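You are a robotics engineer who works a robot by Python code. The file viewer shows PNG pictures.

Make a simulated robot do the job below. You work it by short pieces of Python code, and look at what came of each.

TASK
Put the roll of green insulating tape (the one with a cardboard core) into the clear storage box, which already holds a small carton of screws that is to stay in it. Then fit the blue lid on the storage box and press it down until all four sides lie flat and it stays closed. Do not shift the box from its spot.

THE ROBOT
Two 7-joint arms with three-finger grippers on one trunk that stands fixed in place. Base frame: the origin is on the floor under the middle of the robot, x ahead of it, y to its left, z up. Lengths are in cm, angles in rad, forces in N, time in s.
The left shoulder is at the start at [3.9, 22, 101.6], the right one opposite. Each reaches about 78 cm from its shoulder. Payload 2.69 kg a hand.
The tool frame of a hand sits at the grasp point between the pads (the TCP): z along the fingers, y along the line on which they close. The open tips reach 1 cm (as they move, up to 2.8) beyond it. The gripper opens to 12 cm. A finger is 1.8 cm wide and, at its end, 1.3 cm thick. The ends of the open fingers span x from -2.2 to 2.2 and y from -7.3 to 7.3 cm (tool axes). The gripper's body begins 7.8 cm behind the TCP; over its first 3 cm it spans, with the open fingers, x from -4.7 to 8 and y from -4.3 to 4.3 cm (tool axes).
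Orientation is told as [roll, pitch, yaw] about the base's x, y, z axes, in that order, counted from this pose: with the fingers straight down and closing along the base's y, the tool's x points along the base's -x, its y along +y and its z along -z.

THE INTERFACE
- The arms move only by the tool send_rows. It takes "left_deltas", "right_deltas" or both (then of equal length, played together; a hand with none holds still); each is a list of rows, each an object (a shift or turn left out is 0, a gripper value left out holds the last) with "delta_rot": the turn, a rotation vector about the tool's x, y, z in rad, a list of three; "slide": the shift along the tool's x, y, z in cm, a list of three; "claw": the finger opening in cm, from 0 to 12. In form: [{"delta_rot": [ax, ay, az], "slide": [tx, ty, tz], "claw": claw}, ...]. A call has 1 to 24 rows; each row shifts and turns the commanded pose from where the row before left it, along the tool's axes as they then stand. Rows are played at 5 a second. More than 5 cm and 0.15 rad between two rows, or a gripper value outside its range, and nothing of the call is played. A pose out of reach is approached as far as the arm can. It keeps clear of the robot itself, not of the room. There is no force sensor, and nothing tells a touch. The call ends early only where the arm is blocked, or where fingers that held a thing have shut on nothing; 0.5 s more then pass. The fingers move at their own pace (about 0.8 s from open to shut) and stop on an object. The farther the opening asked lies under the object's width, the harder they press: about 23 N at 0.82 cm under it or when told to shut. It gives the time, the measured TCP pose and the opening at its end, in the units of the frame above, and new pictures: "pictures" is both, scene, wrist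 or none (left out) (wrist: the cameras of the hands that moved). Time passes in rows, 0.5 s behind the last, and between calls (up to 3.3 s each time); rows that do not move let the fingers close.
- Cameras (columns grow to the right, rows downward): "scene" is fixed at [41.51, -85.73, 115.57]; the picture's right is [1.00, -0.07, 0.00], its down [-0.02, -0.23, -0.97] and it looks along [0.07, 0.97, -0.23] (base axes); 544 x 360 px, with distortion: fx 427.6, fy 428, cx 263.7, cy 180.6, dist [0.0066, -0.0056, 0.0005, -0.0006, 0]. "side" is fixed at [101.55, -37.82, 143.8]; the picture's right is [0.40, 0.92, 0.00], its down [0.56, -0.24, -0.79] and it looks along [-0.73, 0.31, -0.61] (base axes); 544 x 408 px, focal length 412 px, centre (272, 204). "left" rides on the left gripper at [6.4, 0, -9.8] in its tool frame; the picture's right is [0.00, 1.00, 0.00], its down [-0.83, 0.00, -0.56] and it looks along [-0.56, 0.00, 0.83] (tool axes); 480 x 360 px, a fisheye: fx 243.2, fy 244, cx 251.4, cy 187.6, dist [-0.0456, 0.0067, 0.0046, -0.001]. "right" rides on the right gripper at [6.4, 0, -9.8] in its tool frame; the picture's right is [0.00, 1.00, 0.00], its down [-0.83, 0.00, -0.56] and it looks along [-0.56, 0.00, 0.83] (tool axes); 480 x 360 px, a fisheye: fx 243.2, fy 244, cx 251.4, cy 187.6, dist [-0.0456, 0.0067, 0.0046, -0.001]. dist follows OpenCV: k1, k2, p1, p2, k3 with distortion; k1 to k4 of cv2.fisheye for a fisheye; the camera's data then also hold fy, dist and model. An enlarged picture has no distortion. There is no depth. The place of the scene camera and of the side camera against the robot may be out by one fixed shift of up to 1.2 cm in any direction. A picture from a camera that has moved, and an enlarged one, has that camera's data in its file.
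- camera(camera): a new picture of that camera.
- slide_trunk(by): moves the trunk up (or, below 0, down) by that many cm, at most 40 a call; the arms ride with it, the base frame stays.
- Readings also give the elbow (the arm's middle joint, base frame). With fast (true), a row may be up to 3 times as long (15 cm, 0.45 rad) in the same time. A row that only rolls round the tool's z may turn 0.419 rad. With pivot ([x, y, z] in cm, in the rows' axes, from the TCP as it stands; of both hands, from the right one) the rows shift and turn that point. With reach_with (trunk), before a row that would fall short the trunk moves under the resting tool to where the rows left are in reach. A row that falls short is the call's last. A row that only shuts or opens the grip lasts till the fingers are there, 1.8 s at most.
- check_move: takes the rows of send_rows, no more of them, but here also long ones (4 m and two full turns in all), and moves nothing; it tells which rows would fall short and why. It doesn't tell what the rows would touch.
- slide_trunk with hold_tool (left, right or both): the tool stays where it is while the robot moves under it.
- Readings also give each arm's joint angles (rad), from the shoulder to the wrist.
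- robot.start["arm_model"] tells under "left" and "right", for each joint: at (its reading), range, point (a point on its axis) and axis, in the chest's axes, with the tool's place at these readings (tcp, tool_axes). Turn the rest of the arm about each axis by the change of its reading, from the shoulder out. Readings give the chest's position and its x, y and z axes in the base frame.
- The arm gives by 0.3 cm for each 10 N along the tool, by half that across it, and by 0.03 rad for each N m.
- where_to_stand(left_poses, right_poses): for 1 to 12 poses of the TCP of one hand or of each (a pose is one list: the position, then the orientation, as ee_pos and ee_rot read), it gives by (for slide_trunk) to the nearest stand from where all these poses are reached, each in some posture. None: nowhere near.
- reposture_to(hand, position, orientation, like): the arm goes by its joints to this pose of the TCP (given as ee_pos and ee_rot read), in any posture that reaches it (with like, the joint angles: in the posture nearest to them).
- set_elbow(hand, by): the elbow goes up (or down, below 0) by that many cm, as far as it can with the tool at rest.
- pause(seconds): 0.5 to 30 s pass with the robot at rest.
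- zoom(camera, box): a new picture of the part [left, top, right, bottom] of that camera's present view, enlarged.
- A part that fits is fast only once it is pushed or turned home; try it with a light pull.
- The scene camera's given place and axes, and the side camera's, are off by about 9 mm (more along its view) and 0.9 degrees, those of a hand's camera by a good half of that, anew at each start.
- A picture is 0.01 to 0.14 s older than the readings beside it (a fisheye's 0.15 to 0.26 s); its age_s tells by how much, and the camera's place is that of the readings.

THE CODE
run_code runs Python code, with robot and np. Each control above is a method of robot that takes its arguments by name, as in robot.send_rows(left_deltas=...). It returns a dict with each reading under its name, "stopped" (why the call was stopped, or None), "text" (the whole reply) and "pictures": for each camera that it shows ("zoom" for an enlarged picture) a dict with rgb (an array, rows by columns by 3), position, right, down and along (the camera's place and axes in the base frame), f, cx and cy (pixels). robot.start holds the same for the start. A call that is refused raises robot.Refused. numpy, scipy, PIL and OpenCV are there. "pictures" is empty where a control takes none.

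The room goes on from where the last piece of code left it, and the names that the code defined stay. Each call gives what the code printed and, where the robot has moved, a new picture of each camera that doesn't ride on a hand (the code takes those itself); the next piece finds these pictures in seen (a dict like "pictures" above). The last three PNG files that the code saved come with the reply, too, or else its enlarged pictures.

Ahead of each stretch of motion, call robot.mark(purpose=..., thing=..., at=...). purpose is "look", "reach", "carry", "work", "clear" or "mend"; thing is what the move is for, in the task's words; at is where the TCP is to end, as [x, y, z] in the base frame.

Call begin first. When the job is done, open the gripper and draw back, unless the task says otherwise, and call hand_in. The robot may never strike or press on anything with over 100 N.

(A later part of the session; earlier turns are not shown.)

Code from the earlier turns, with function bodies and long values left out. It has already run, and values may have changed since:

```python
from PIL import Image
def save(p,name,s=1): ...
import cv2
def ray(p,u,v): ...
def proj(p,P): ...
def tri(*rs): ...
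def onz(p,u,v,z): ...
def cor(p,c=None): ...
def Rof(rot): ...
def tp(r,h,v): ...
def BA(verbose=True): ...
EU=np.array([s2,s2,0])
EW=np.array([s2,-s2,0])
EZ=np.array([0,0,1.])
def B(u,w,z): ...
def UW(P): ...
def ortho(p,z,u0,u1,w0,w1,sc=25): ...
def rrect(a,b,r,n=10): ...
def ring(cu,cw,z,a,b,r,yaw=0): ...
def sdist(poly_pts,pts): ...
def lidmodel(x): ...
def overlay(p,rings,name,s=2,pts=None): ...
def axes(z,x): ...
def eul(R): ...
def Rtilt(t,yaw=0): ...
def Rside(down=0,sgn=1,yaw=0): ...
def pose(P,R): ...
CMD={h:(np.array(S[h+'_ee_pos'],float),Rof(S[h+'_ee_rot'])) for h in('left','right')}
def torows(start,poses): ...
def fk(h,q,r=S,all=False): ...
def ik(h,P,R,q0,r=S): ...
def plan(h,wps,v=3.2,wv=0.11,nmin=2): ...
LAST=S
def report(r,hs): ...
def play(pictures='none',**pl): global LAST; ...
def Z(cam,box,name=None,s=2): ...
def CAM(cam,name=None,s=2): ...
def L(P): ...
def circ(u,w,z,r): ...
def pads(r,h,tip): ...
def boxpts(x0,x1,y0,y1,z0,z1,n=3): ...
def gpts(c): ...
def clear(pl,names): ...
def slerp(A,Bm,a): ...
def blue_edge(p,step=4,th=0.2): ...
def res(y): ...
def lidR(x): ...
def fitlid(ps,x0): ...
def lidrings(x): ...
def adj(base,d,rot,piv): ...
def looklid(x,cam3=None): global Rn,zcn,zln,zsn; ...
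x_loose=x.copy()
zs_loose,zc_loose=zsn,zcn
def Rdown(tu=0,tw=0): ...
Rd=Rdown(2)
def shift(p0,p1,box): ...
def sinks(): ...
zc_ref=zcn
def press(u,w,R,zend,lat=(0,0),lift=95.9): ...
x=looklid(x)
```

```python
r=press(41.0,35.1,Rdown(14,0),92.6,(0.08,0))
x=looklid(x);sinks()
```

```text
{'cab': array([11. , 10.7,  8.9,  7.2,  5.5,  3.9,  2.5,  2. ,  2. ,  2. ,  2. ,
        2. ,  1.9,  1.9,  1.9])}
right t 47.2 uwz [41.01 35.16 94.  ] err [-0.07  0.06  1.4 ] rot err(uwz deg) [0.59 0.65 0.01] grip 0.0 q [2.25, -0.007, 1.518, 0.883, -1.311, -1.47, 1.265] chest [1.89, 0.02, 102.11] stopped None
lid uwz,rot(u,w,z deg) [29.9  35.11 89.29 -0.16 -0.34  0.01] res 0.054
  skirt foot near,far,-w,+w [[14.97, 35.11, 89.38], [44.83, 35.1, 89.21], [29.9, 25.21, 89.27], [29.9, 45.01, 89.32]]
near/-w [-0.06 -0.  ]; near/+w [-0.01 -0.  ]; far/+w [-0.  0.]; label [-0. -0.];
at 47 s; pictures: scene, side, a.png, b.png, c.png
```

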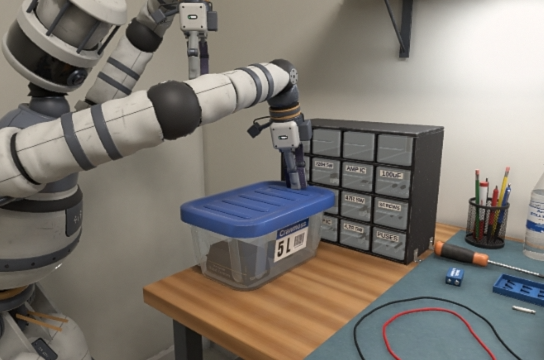

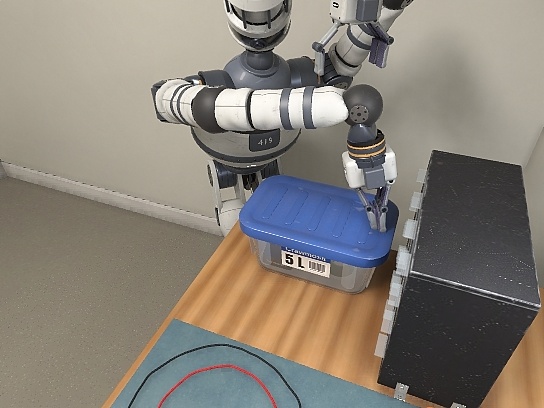

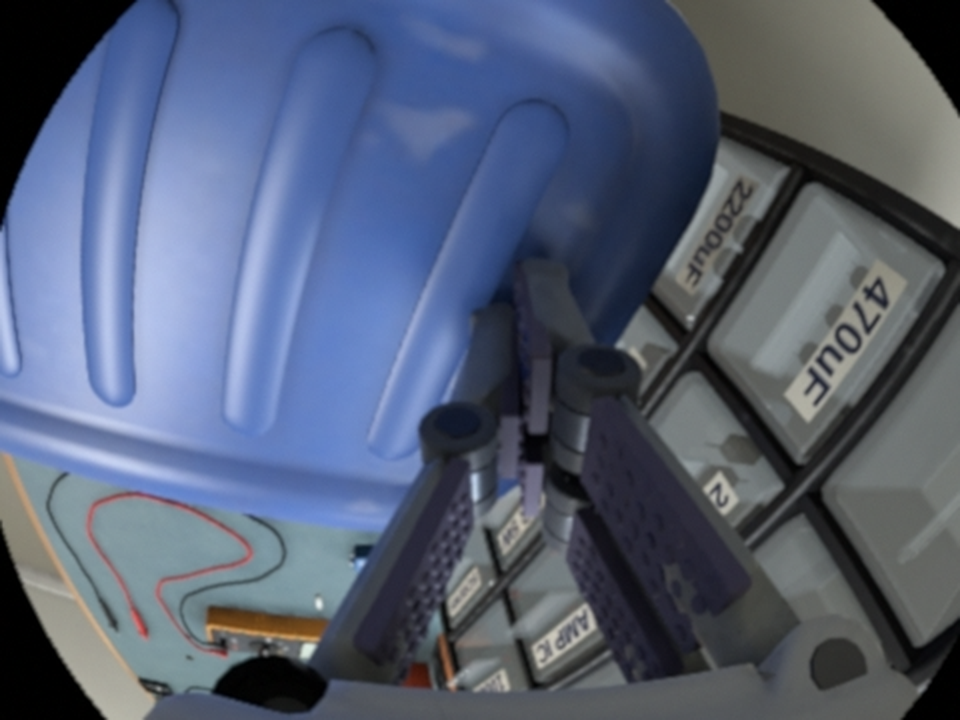

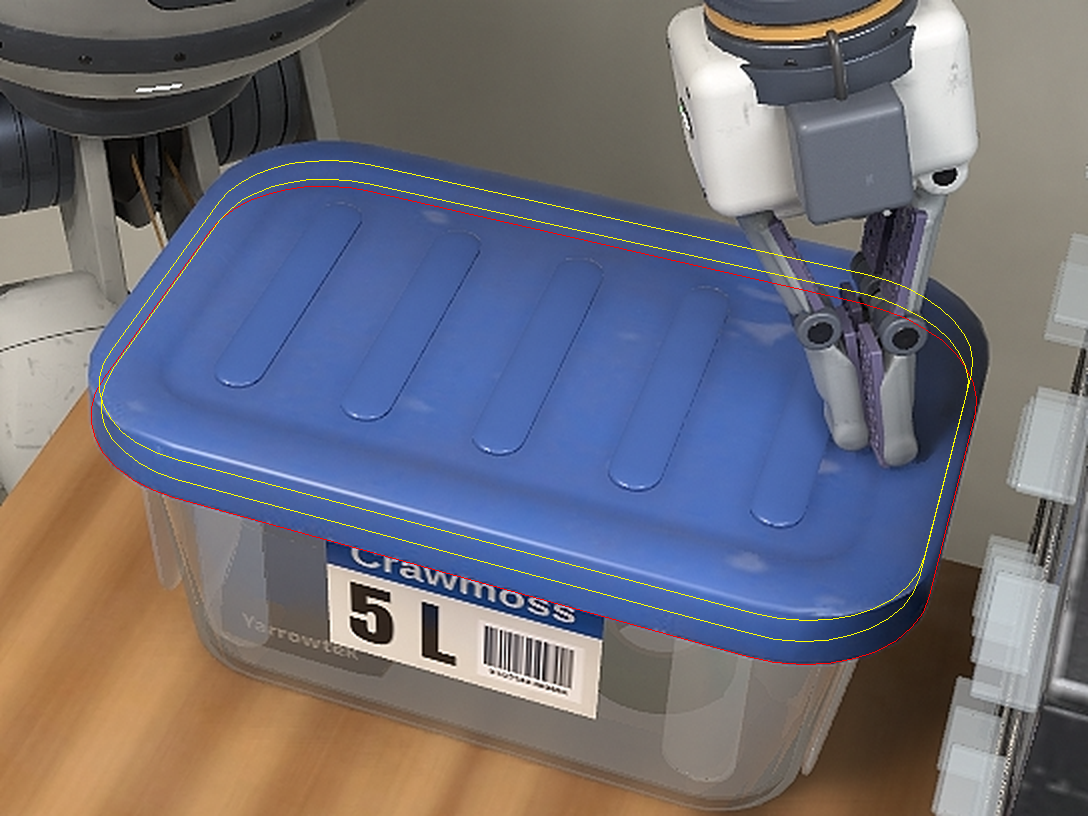

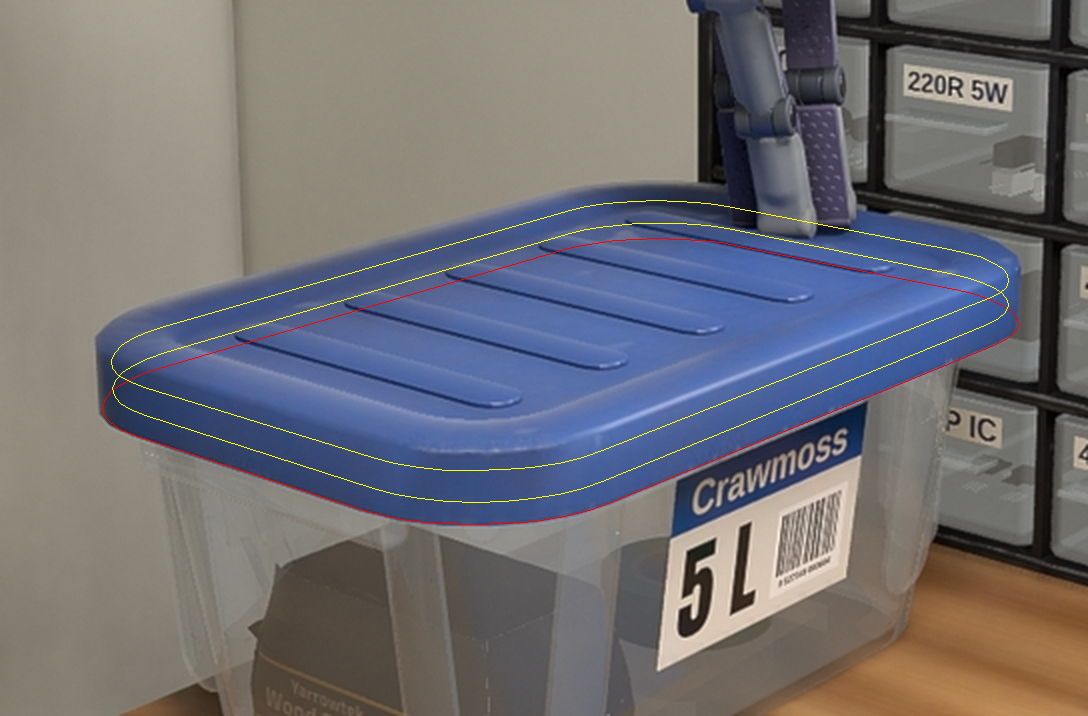

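```python
r=press(29.9,40.4,Rdown(4,0),92.4,(0,0))
x=looklid(x);sinks()
```

```text
{'cab': array([ 1.9,  2.1,  4. ,  5.8,  7.7,  9.6, 11. , 11.6, 11.6, 11.6, 11.6,
       11.6, 11.6, 11.6, 11.6])}
right t 50.3 uwz [29.74 40.39 93.94] err [-0.16 -0.01  1.54] rot err(uwz deg) [ 0.63  0.76 -0.26] grip 0.0 q [2.278, 0.326, 1.508, 1.25, -1.279, -1.634, 1.29] chest [1.93, 0.07, 102.35] stopped None
lid uwz,rot(u,w,z deg) [29.91 35.14 89.32 -0.11 -0.21  0.02] res 0.049
  skirt foot near,far,-w,+w [[14.98, 35.14, 89.37], [44.83, 35.13, 89.27], [29.9, 25.23, 89.3], [29.91, 45.04, 89.34]]
near/-w [-0.02  0.01]; near/+w [-0.    0.01]; far/+w [-0.  0.]; label [-0.01  0.  ];
at 50 s; pictures: scene, side, a.png, b.png, c.png
```

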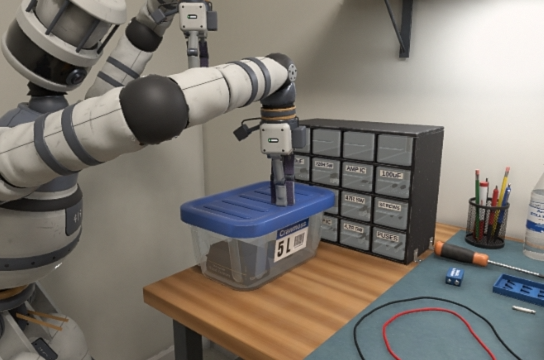

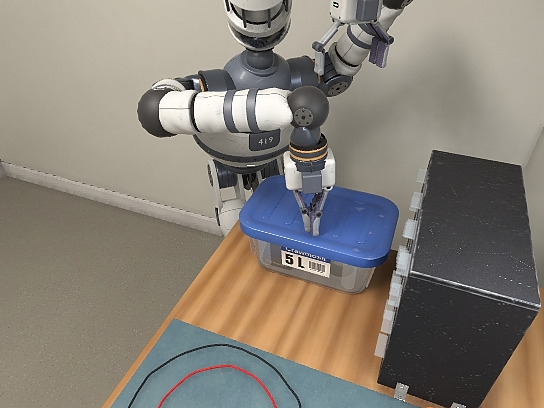

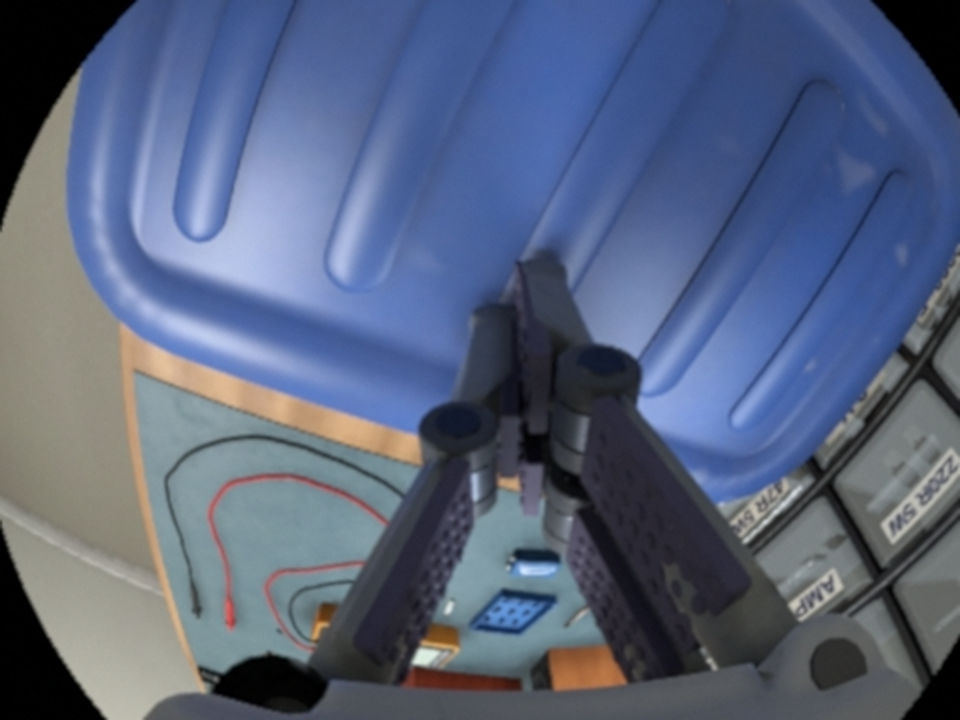

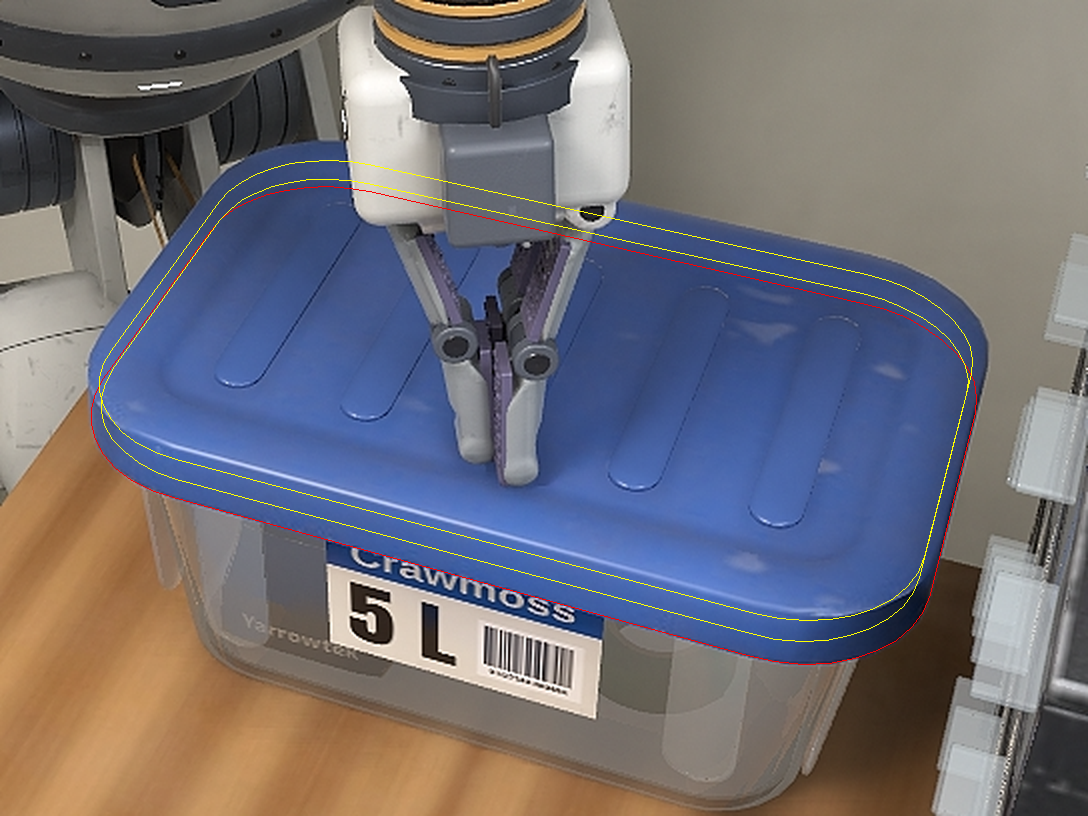

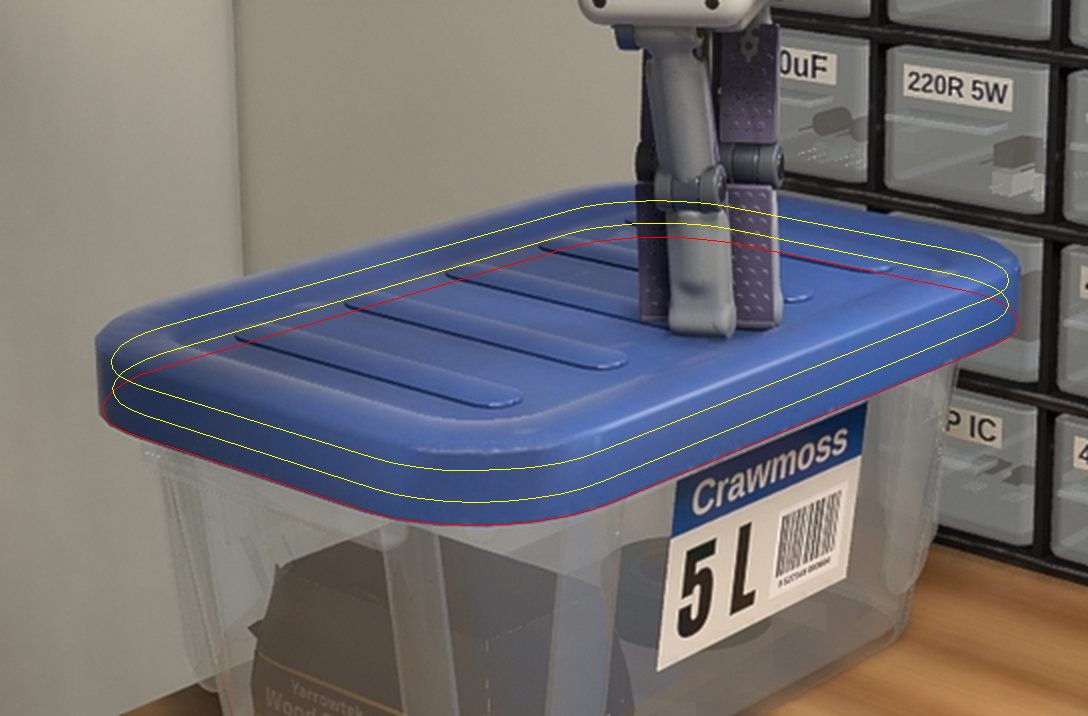

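```python
Rh=Rside(12,-1,40);out=-(np.cos(np.radians(40))*EU-np.sin(np.radians(40))*EW)
tip=B(19.92,40.08,88.72)+4.15*out
H=tip-Rh@np.array([0,-3,2.7]);PH=H+2.0*out
R=CMD['right'][1]
pl=plan('right',[(B(29.9,40.4,95.5),R,0),(B(25,42.5,99),slerp(R,Rh,.22),2.5),(B(16.5,46.5,97),slerp(R,Rh,.7),6),(PH+0.6*out+1.5*EZ,slerp(R,Rh,.94),6),(PH,Rh,6)],v=3,wv=.125)
print(UW(H),len(pl));
def clear_round(pl):
    o=[]
    for P,R,c in pl:
        g=UW(P+gpts(c)@R.T);d=np.linalg.norm(np.maximum(0,np.abs(g[:,:2]-[29.91,35.12])-[9.99,4.96]),axis=1)-4.94
        o.append(np.hypot(np.maximum(d,0),np.maximum(g[:,2]-91.7,0)).min())
    return np.round(o,1)
cr=clear_round(pl);print(cr,clear(pl,['table']))
c=robot.check_move(right_deltas=torows(CMD['right'],pl+[(H,Rh,6),(H+EZ,Rh,6)]))['text'];print(c)
if 'every row' in c and cr[2:].min()>0.9:
    robot.mark(purpose='reach',thing='blue lid',at=L(H))
    r=play(right=pl)
    x=looklid(x);sinks()
    overlay(Rn,pads(r,'right',2.7)+lidrings(x_loose)[:1],'a.png')
```

```text
[15.2  44.04 92.22] 13
[0.  1.5 3.2 3.8 3.4 2.8 2.1 1.8 1.8 1.8 2.1 1.7 1.1] {'table': array([13.2, 15.5, 17.2, 17.8, 17.4, 16.8, 16. , 15.1, 14.2, 13.3, 12. ,
       10.5,  9.7])}
every row is in reach
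right t 53.5 uwz [13.49 45.45 92.24] err [-0.17  0.12  0.02] rot err(uwz deg) [-0.15  0.18  0.02] grip 5.93 q [1.573, 1.319, 1.852, 1.641, -0.293, -1.166, 0.016] chest [2.0, 0.01, 102.33] stopped None
lid uwz,rot(u,w,z deg) [29.91 35.12 89.34  0.11 -0.19 -0.05] res 0.04
  skirt foot near,far,-w,+w [[14.98, 35.11, 89.39], [44.84, 35.14, 89.29], [29.92, 25.22, 89.36], [29.9, 45.02, 89.32]]
near/-w [-0.07  0.04]; near/+w [-0.01 -0.8 ]; far/+w [0.01 0.  ]; label [-0.01 -0.  ];
at 53 s; pictures: scene, side, b.png, c.png, a.png
```

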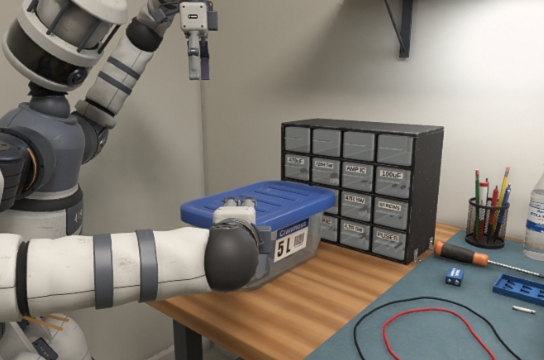

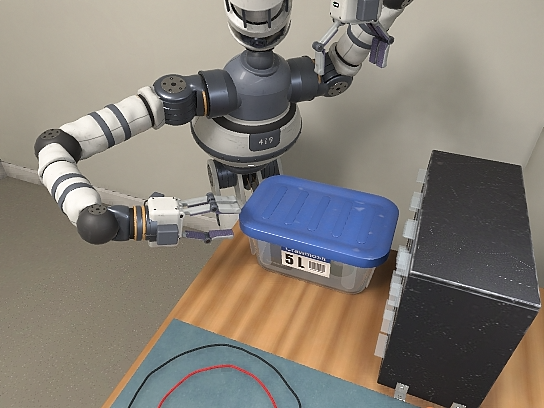

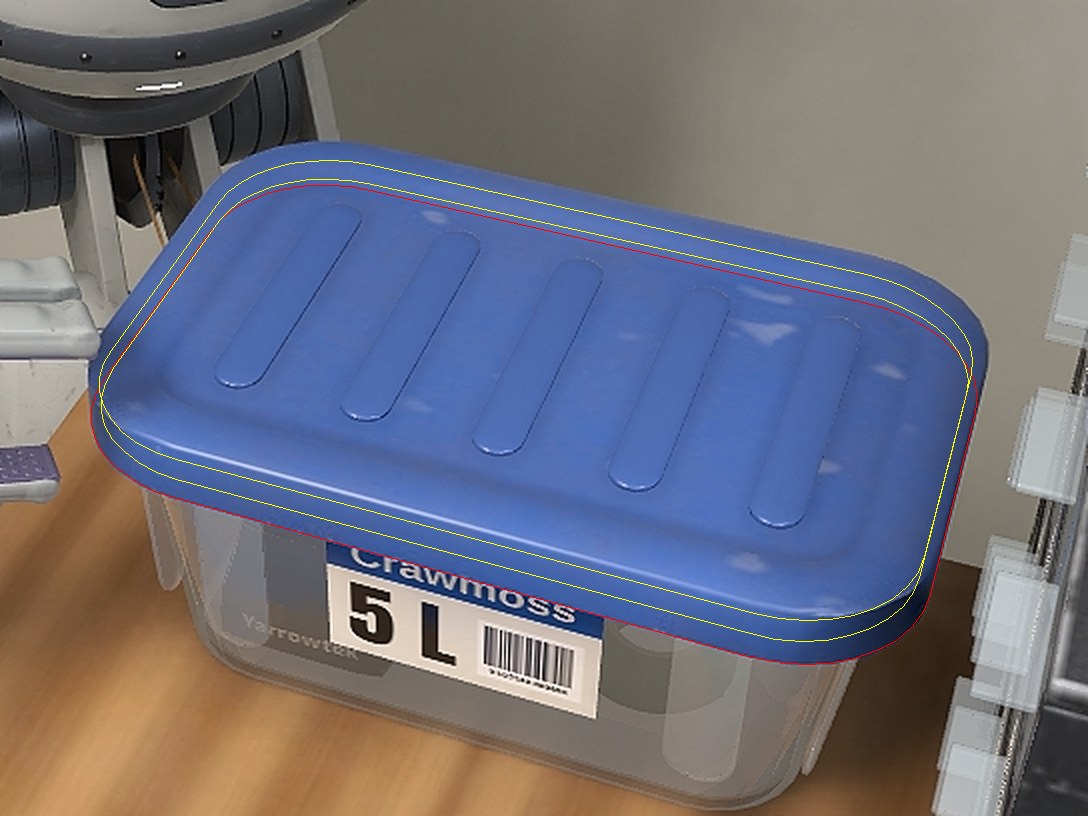

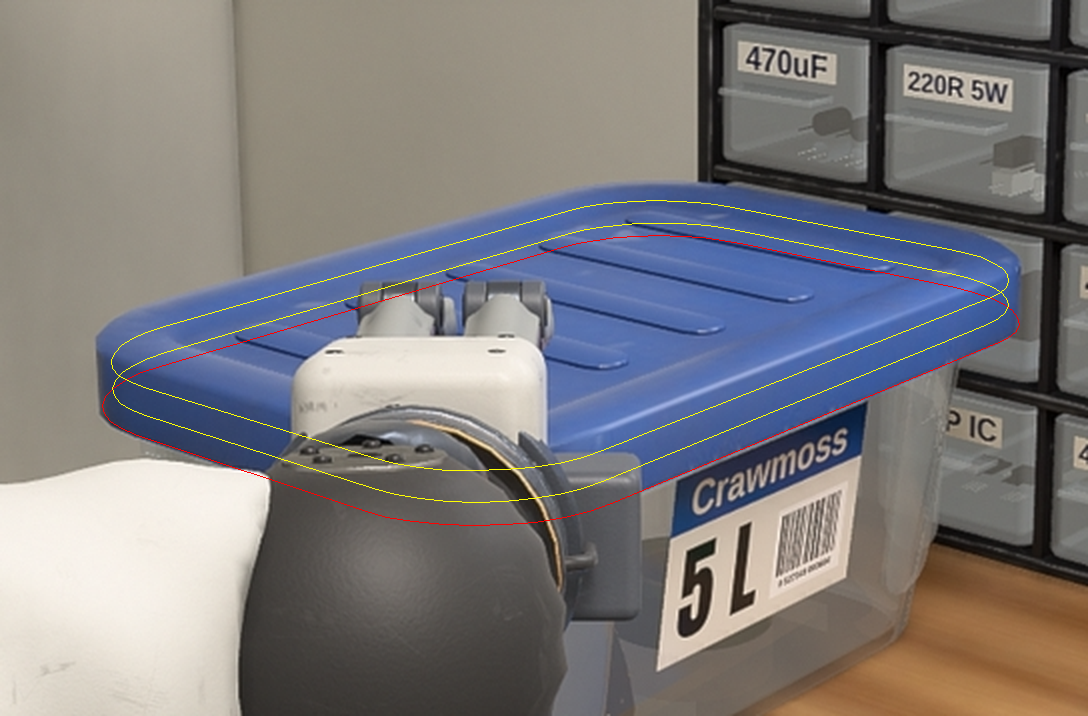

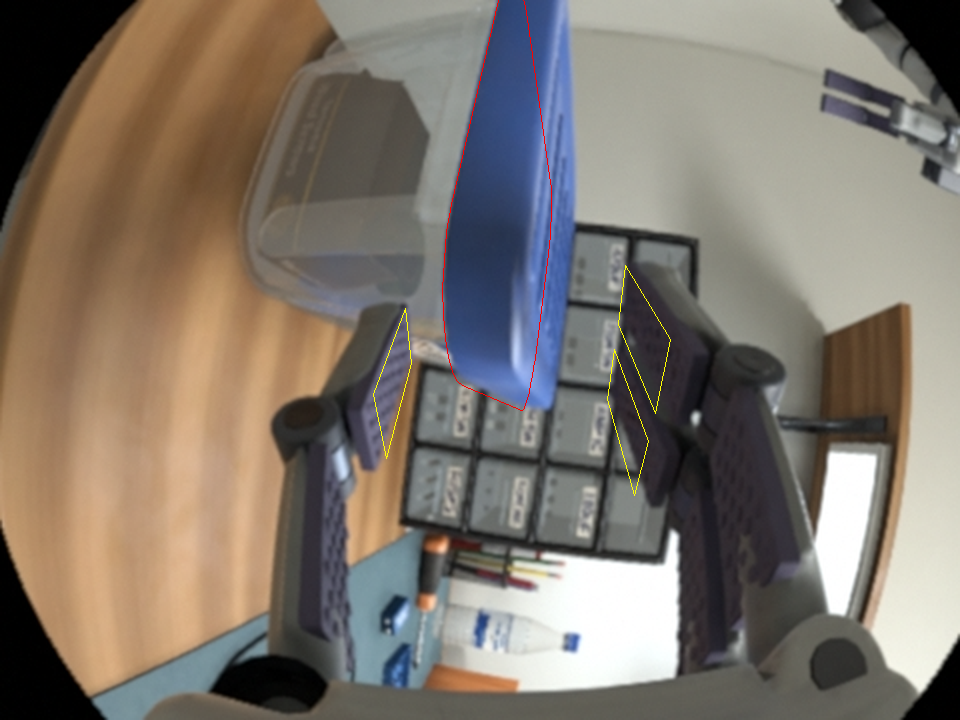

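```python
zs_pre,zc_pre=zsn,zcn
robot.mark(purpose='work',thing='blue lid',at=L(H+0.95*EZ))
pl=[(H+d*out,Rh,6) for d in (1.4,0.7,0.2,0)]+[(H+d*EZ,Rh,6) for d in (.25,.5,.75,.95)]
r=play(right=pl)
x=looklid(x)
def chk():
    for n,bx,d in(('lid corner',(130,420,300,530),76),('lid ribs',(330,330,560,470),76),('label',(335,600,595,715),76),('box foot',(200,640,330,720),86)):
        try: print(n,(shift(zs_pre,zsn,bx)*d/zsn['f']).round(2),end='; ')
        except Exception as e: print(n,'fail',end='; ')
    print()
chk();sinks()
```

```text
right t 55.3 uwz [15.17 44.05 93.02] err [-0.03  0.   -0.15] rot err(uwz deg) [-0.14  0.01  0.02] grip 5.95 q [1.604, 1.299, 1.843, 1.689, -0.312, -1.105, 0.066] chest [2.01, 0.01, 102.32] stopped None
lid uwz,rot(u,w,z deg) [29.92 35.13 89.54 -0.31 -0.78  0.19] res 0.027
  skirt foot near,far,-w,+w [[15.0, 35.18, 89.75], [44.85, 35.09, 89.34], [29.89, 25.23, 89.49], [29.96, 45.04, 89.6]]
lid corner [-0.03 -0.24]; lid ribs [ 0.06 -0.18]; label [ 0. -0.]; box foot [ 0. -0.]; 
near/-w [-0.17 -0.68]; near/+w [1.41 0.28]; far/+w [-0.01 -0.1 ]; label [-0.01 -0.  ];
at 55 s; pictures: scene, side, a.png, b.png, c.png
```

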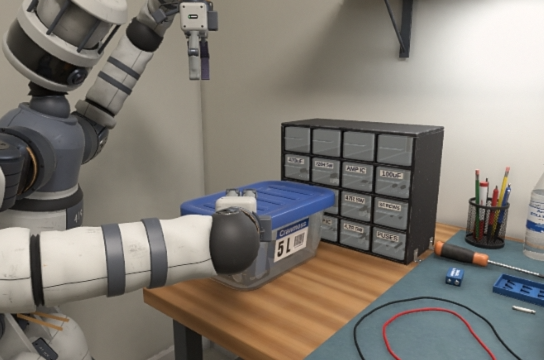

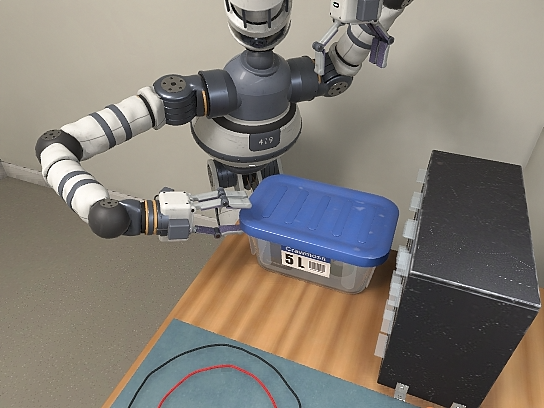

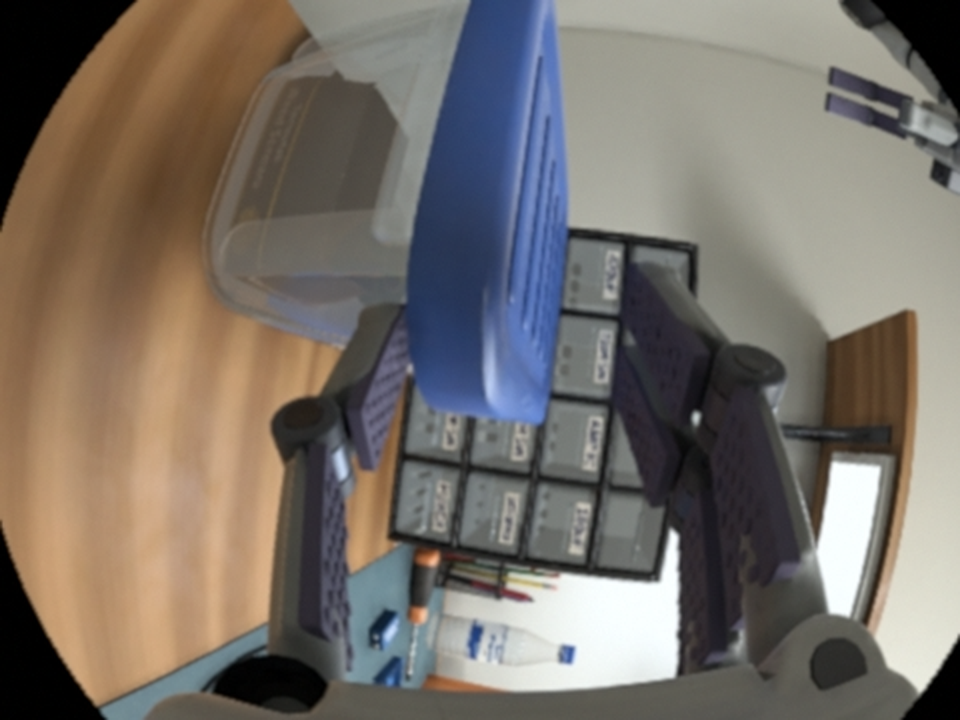

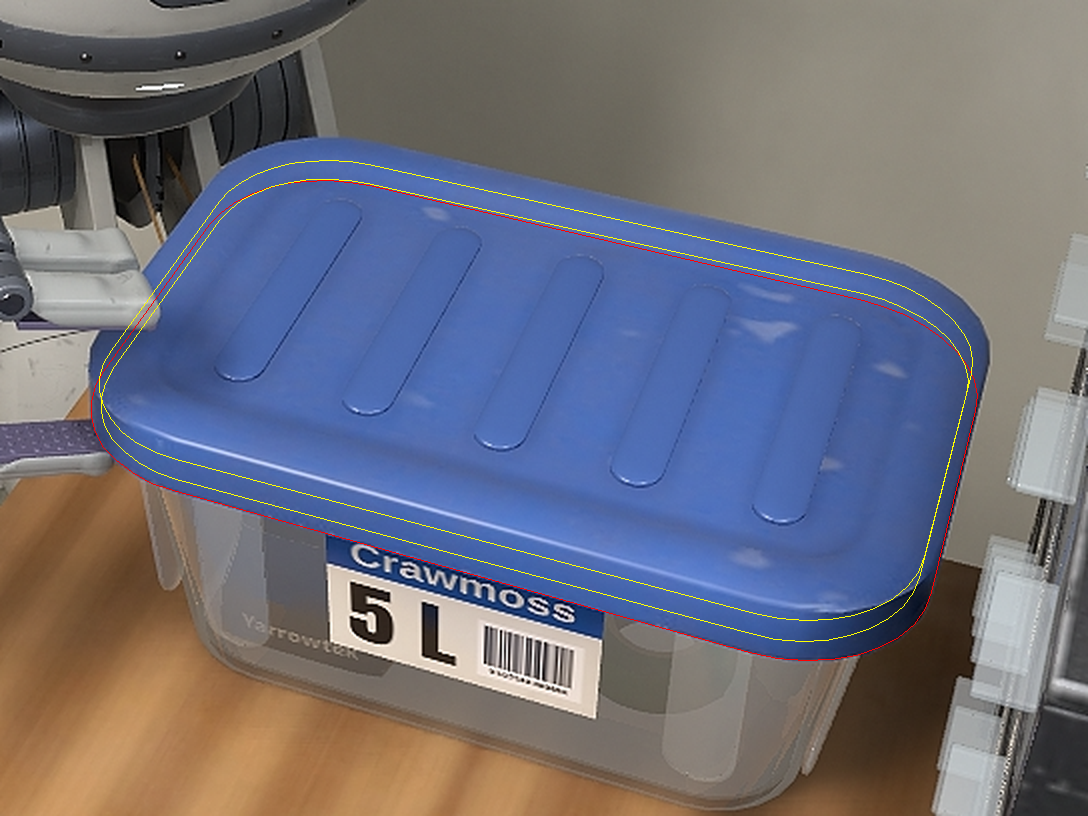

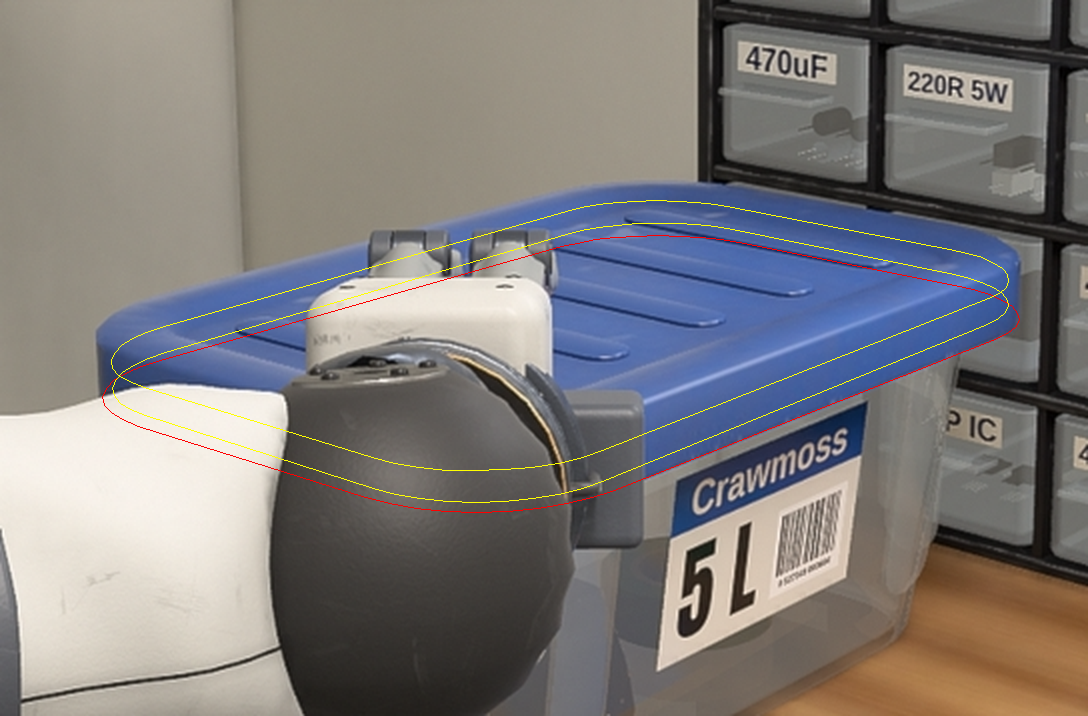

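```python
TL=np.radians(17)
RR=axes(-np.cos(TL)*EZ-np.sin(TL)*EW,-EU);RL=axes(-np.cos(TL)*EZ+np.sin(TL)*EW,-EU)
def PR(gap,z,u=29.9,w=35.12): return B(u,w+9.9+gap,z)-RR@np.array([0,-3,2.65])
def PL(gap,z,u=29.9,w=35.12): return B(u,w-9.9-gap,z)-RL@np.array([0,3,2.65])
print(UW(RR.T),UW(RL.T),UW(PR(0,90.25)),UW(PL(0,90.25)))
robot.mark(purpose='mend',thing='blue lid',at=L(PH))
pl=[(H+d*EZ,Rh,6) for d in (.75,.55,.35,.1)]+[(H+d*out,Rh,6) for d in (.4,1.2,2.2)]
r=play(right=pl)
x=looklid(x);chk()
plr=plan('right',[(B(14.2,47.5,96),slerp(Rh,RR,.12),6),(B(21,48.5,99),slerp(Rh,RR,.55),6),(PR(1.6,94.5,u=28.7),slerp(Rh,RR,.95),6),(PR(1.0,90.25),RR,6)],v=3,wv=.125)
RL0=CMD['left'][1]
pll=plan('left',[(PL(3.5,101),slerp(RL0,RL,.7),7.5),(PL(1.3,94.5),RL,6),(PL(1.0,90.25),RL,6)],v=3,wv=.125,nmin=len(plr))
print(len(plr),len(pll),clear_round(plr),clear_round(pll),clear(pll,['cab']))
print(robot.check_move(right_deltas=torows(CMD['right'],plr+[(PR(-.3,90.25),RR),(PR(-.3,93.8),RR),(PR(-.3,88),RR)]),left_deltas=torows(CMD['left'],pll+[(PL(-.3,90.25),RL),(PL(-.3,93.8),RL),(PL(-.3,88),RL)]))['text'])
print(LAST['left_ee_pos'],LAST['left_ee_rot'],CMD['left'][0])
```

```text
[[-1.   -0.    0.  ]
 [ 0.   -0.96  0.29]
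 [-0.   -0.29 -0.96]] [[-1.   -0.   -0.  ]
 [ 0.   -0.96 -0.29]
 [ 0.    0.29 -0.96]] [29.9  42.93 93.66] [29.9  27.31 93.66]
right t 57.2 uwz [13.51 45.51 92.27] err [-0.    0.05  0.05] rot err(uwz deg) [-0.14  0.01  0.02] grip 5.91 q [1.59, 1.321, 1.831, 1.637, -0.288, -1.169, 0.012] chest [2.02, 0.02, 102.32] stopped None
lid uwz,rot(u,w,z deg) [29.94 35.09 89.34  0.11 -0.18  0.04] res 0.04
  skirt foot near,far,-w,+w [[15.01, 35.1, 89.39], [44.86, 35.08, 89.29], [29.93, 25.19, 89.36], [29.94, 44.99, 89.32]]
lid corner [ 0.01 -0.01]; lid ribs [ 0.04 -0.01]; label [ 0. -0.]; box foot [-0. -0.]; 
13 13 [1.8 2.7 3.3 3.8 4.2 4.6 4.7 4.3 3.8 3.2 2.6 1.  0.2] [20.8 19.5 17.9 16.2 14.5 12.5 10.3  8.   5.7  3.5  1.5  0.9  0.2] {'cab': array([16.9, 16. , 15.1, 14.5, 14.2, 14.1, 14. , 13.1, 12.2, 11.7, 11.4,
       11.4, 11.4])}
every row is in reach
[33.39, 8.01, 115.82] [0.0, -0.001, 0.003] [ 33.41   8.07 115.8 ]
at 57 s; pictures: scene, side, a.png, b.png, c.png
```

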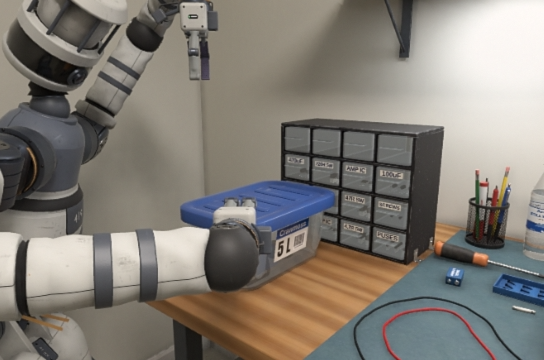

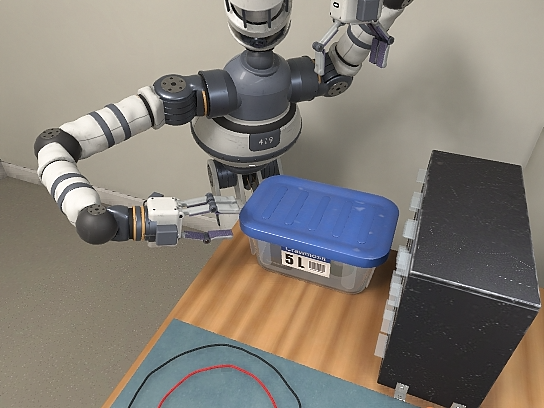

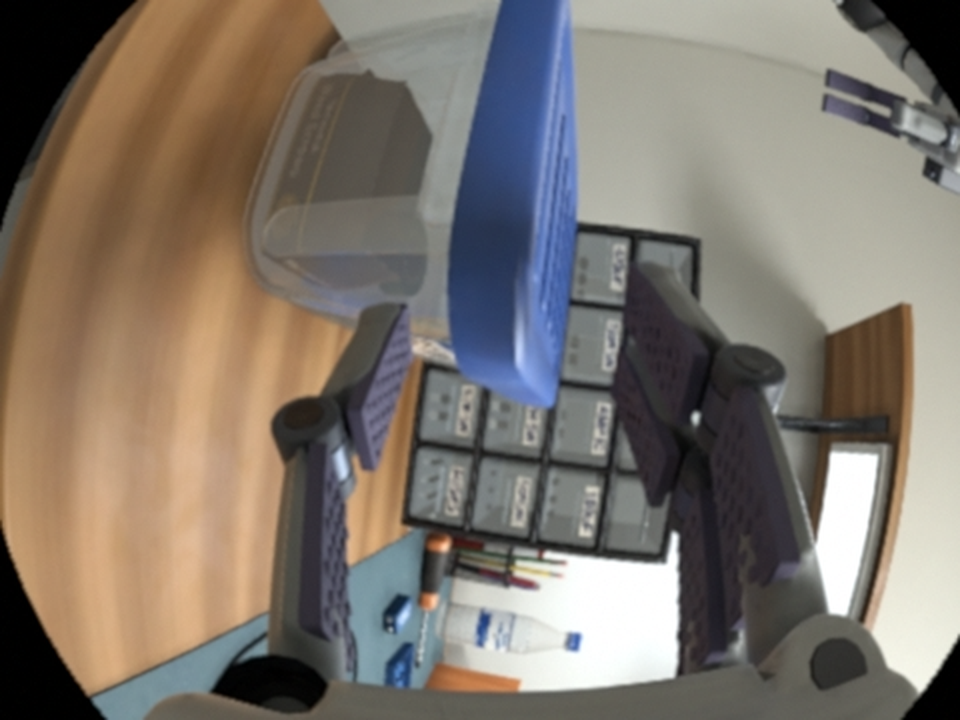

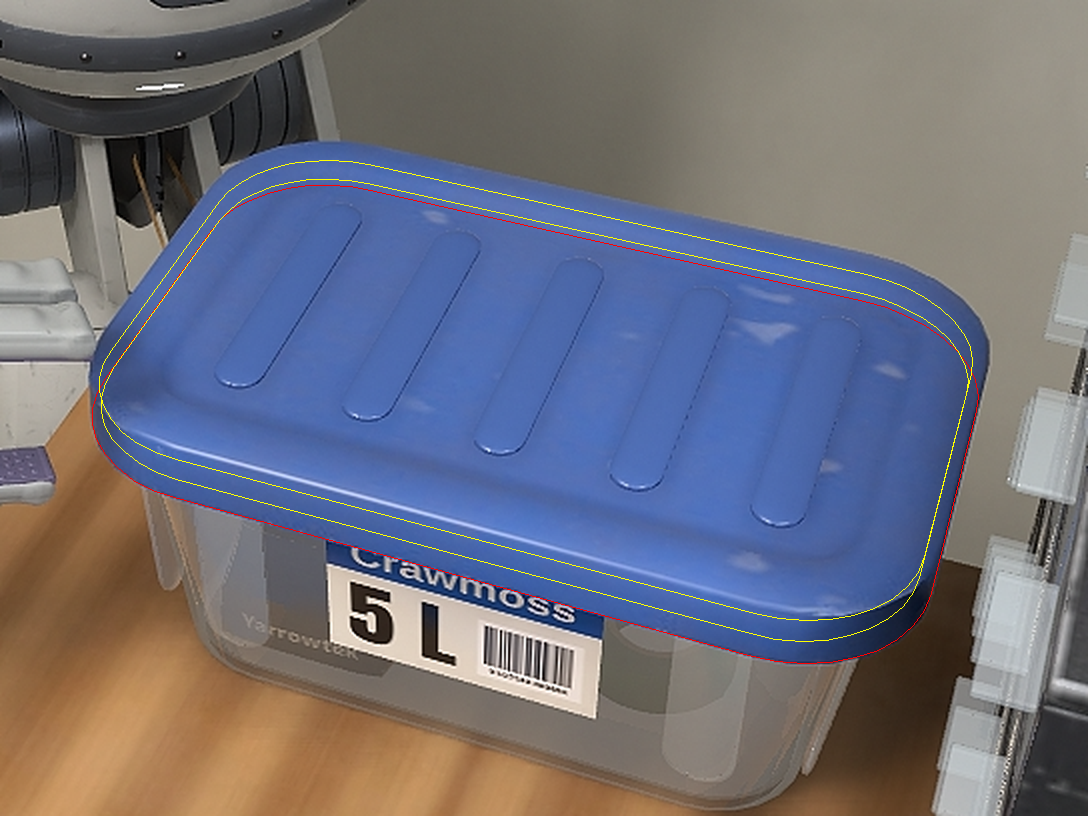

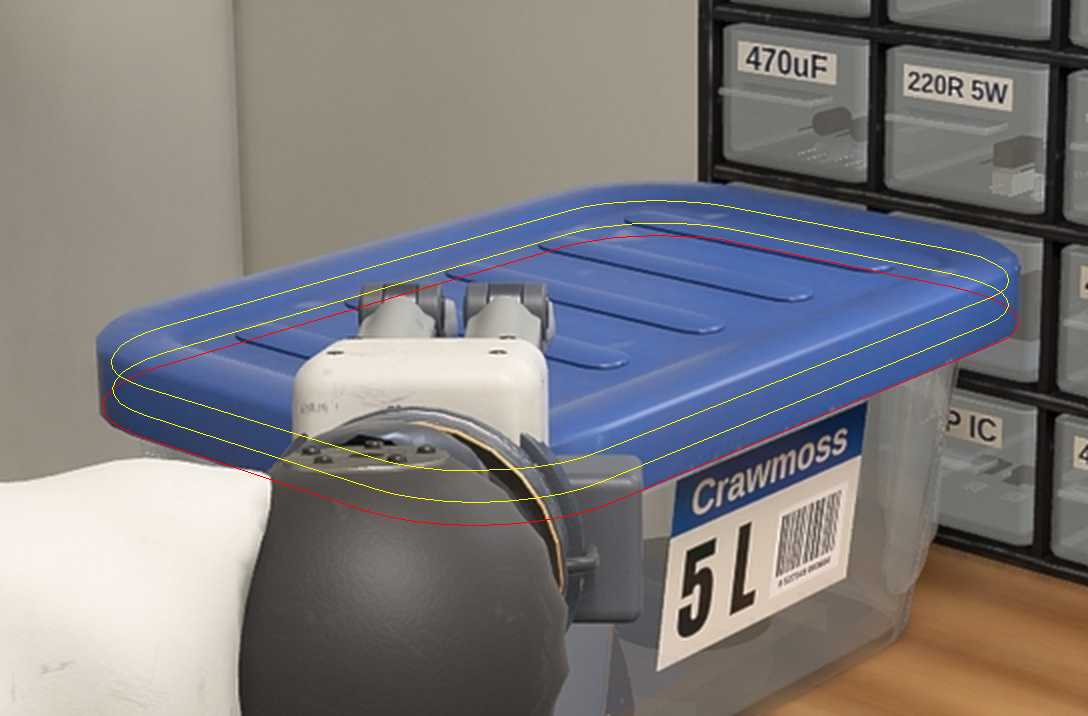

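```python
robot.mark(purpose='mend',thing='blue lid',at=L(PR(0,90.25)))
r=play(right=plr,left=pll)
def look2(r,x):
    global Rn,Ln,zsn,zcn
    Rn=CAM('right');Ln=CAM('left');zsn=Z('side',[225,150,415,295]);zcn=Z('scene',[165,150,345,270])
    x=fitlid([zsn,zcn],x)
    rg=lidrings(x)[:1]+pads(r,'right',2.65)+pads(r,'left',2.65)
    overlay(zsn,rg,'b.png');overlay(zcn,rg,'c.png')
    im=Image.fromarray(np.hstack([np.asarray(Ln['rgb'])[::-1,::-1],np.asarray(Rn['rgb'])[::-1,::-1]]).astype(np.uint8));im.resize((1440,540),Image.LANCZOS).save('a.png')
    for h,sg in(('right',-1),('left',1)):
        g=r[h+'_grip_width']/2;print(h,'outer tip',UW(tp(r,h,[0,sg*g,2.65])),'inner tip',UW(tp(r,h,[0,-sg*g,2.65])))
    return x
x=look2(r,x);chk()
```

```text
right t 60.3 uwz [29.93 44.05 93.83] err [0.03 0.12 0.17] rot err(uwz deg) [-0.21  0.    0.15] grip 5.91 q [2.187, 0.168, 1.559, 0.632, -1.155, -1.866, -0.237] chest [2.05, -0.01, 102.16] stopped None
left t 60.3 uwz [29.81 26.49 93.59] err [-0.09  0.17 -0.07] rot err(uwz deg) [-0.02 -0.   -0.02] grip 6.13 q [2.635, 0.436, 1.218, 1.906, -1.138, -1.112, 2.131] chest [2.05, -0.01, 102.16] stopped None
lid uwz,rot(u,w,z deg) [29.93 35.13 89.35  0.01 -0.18  0.09] res 0.076
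  skirt foot near,far,-w,+w [[15.01, 35.15, 89.39], [44.86, 35.1, 89.3], [29.92, 25.22, 89.35], [29.95, 45.03, 89.35]]
right outer tip [29.94 46.11 90.44] inner tip [29.92 40.45 92.15]
left outer tip [29.81 24.33 90.16] inner tip [29.81 30.19 91.95]
lid corner [0.01 0.01]; lid ribs fail; label [0. 0.]; box foot [-0. -0.];
at 60 s; pictures: scene, side, b.png, c.png, a.png
```

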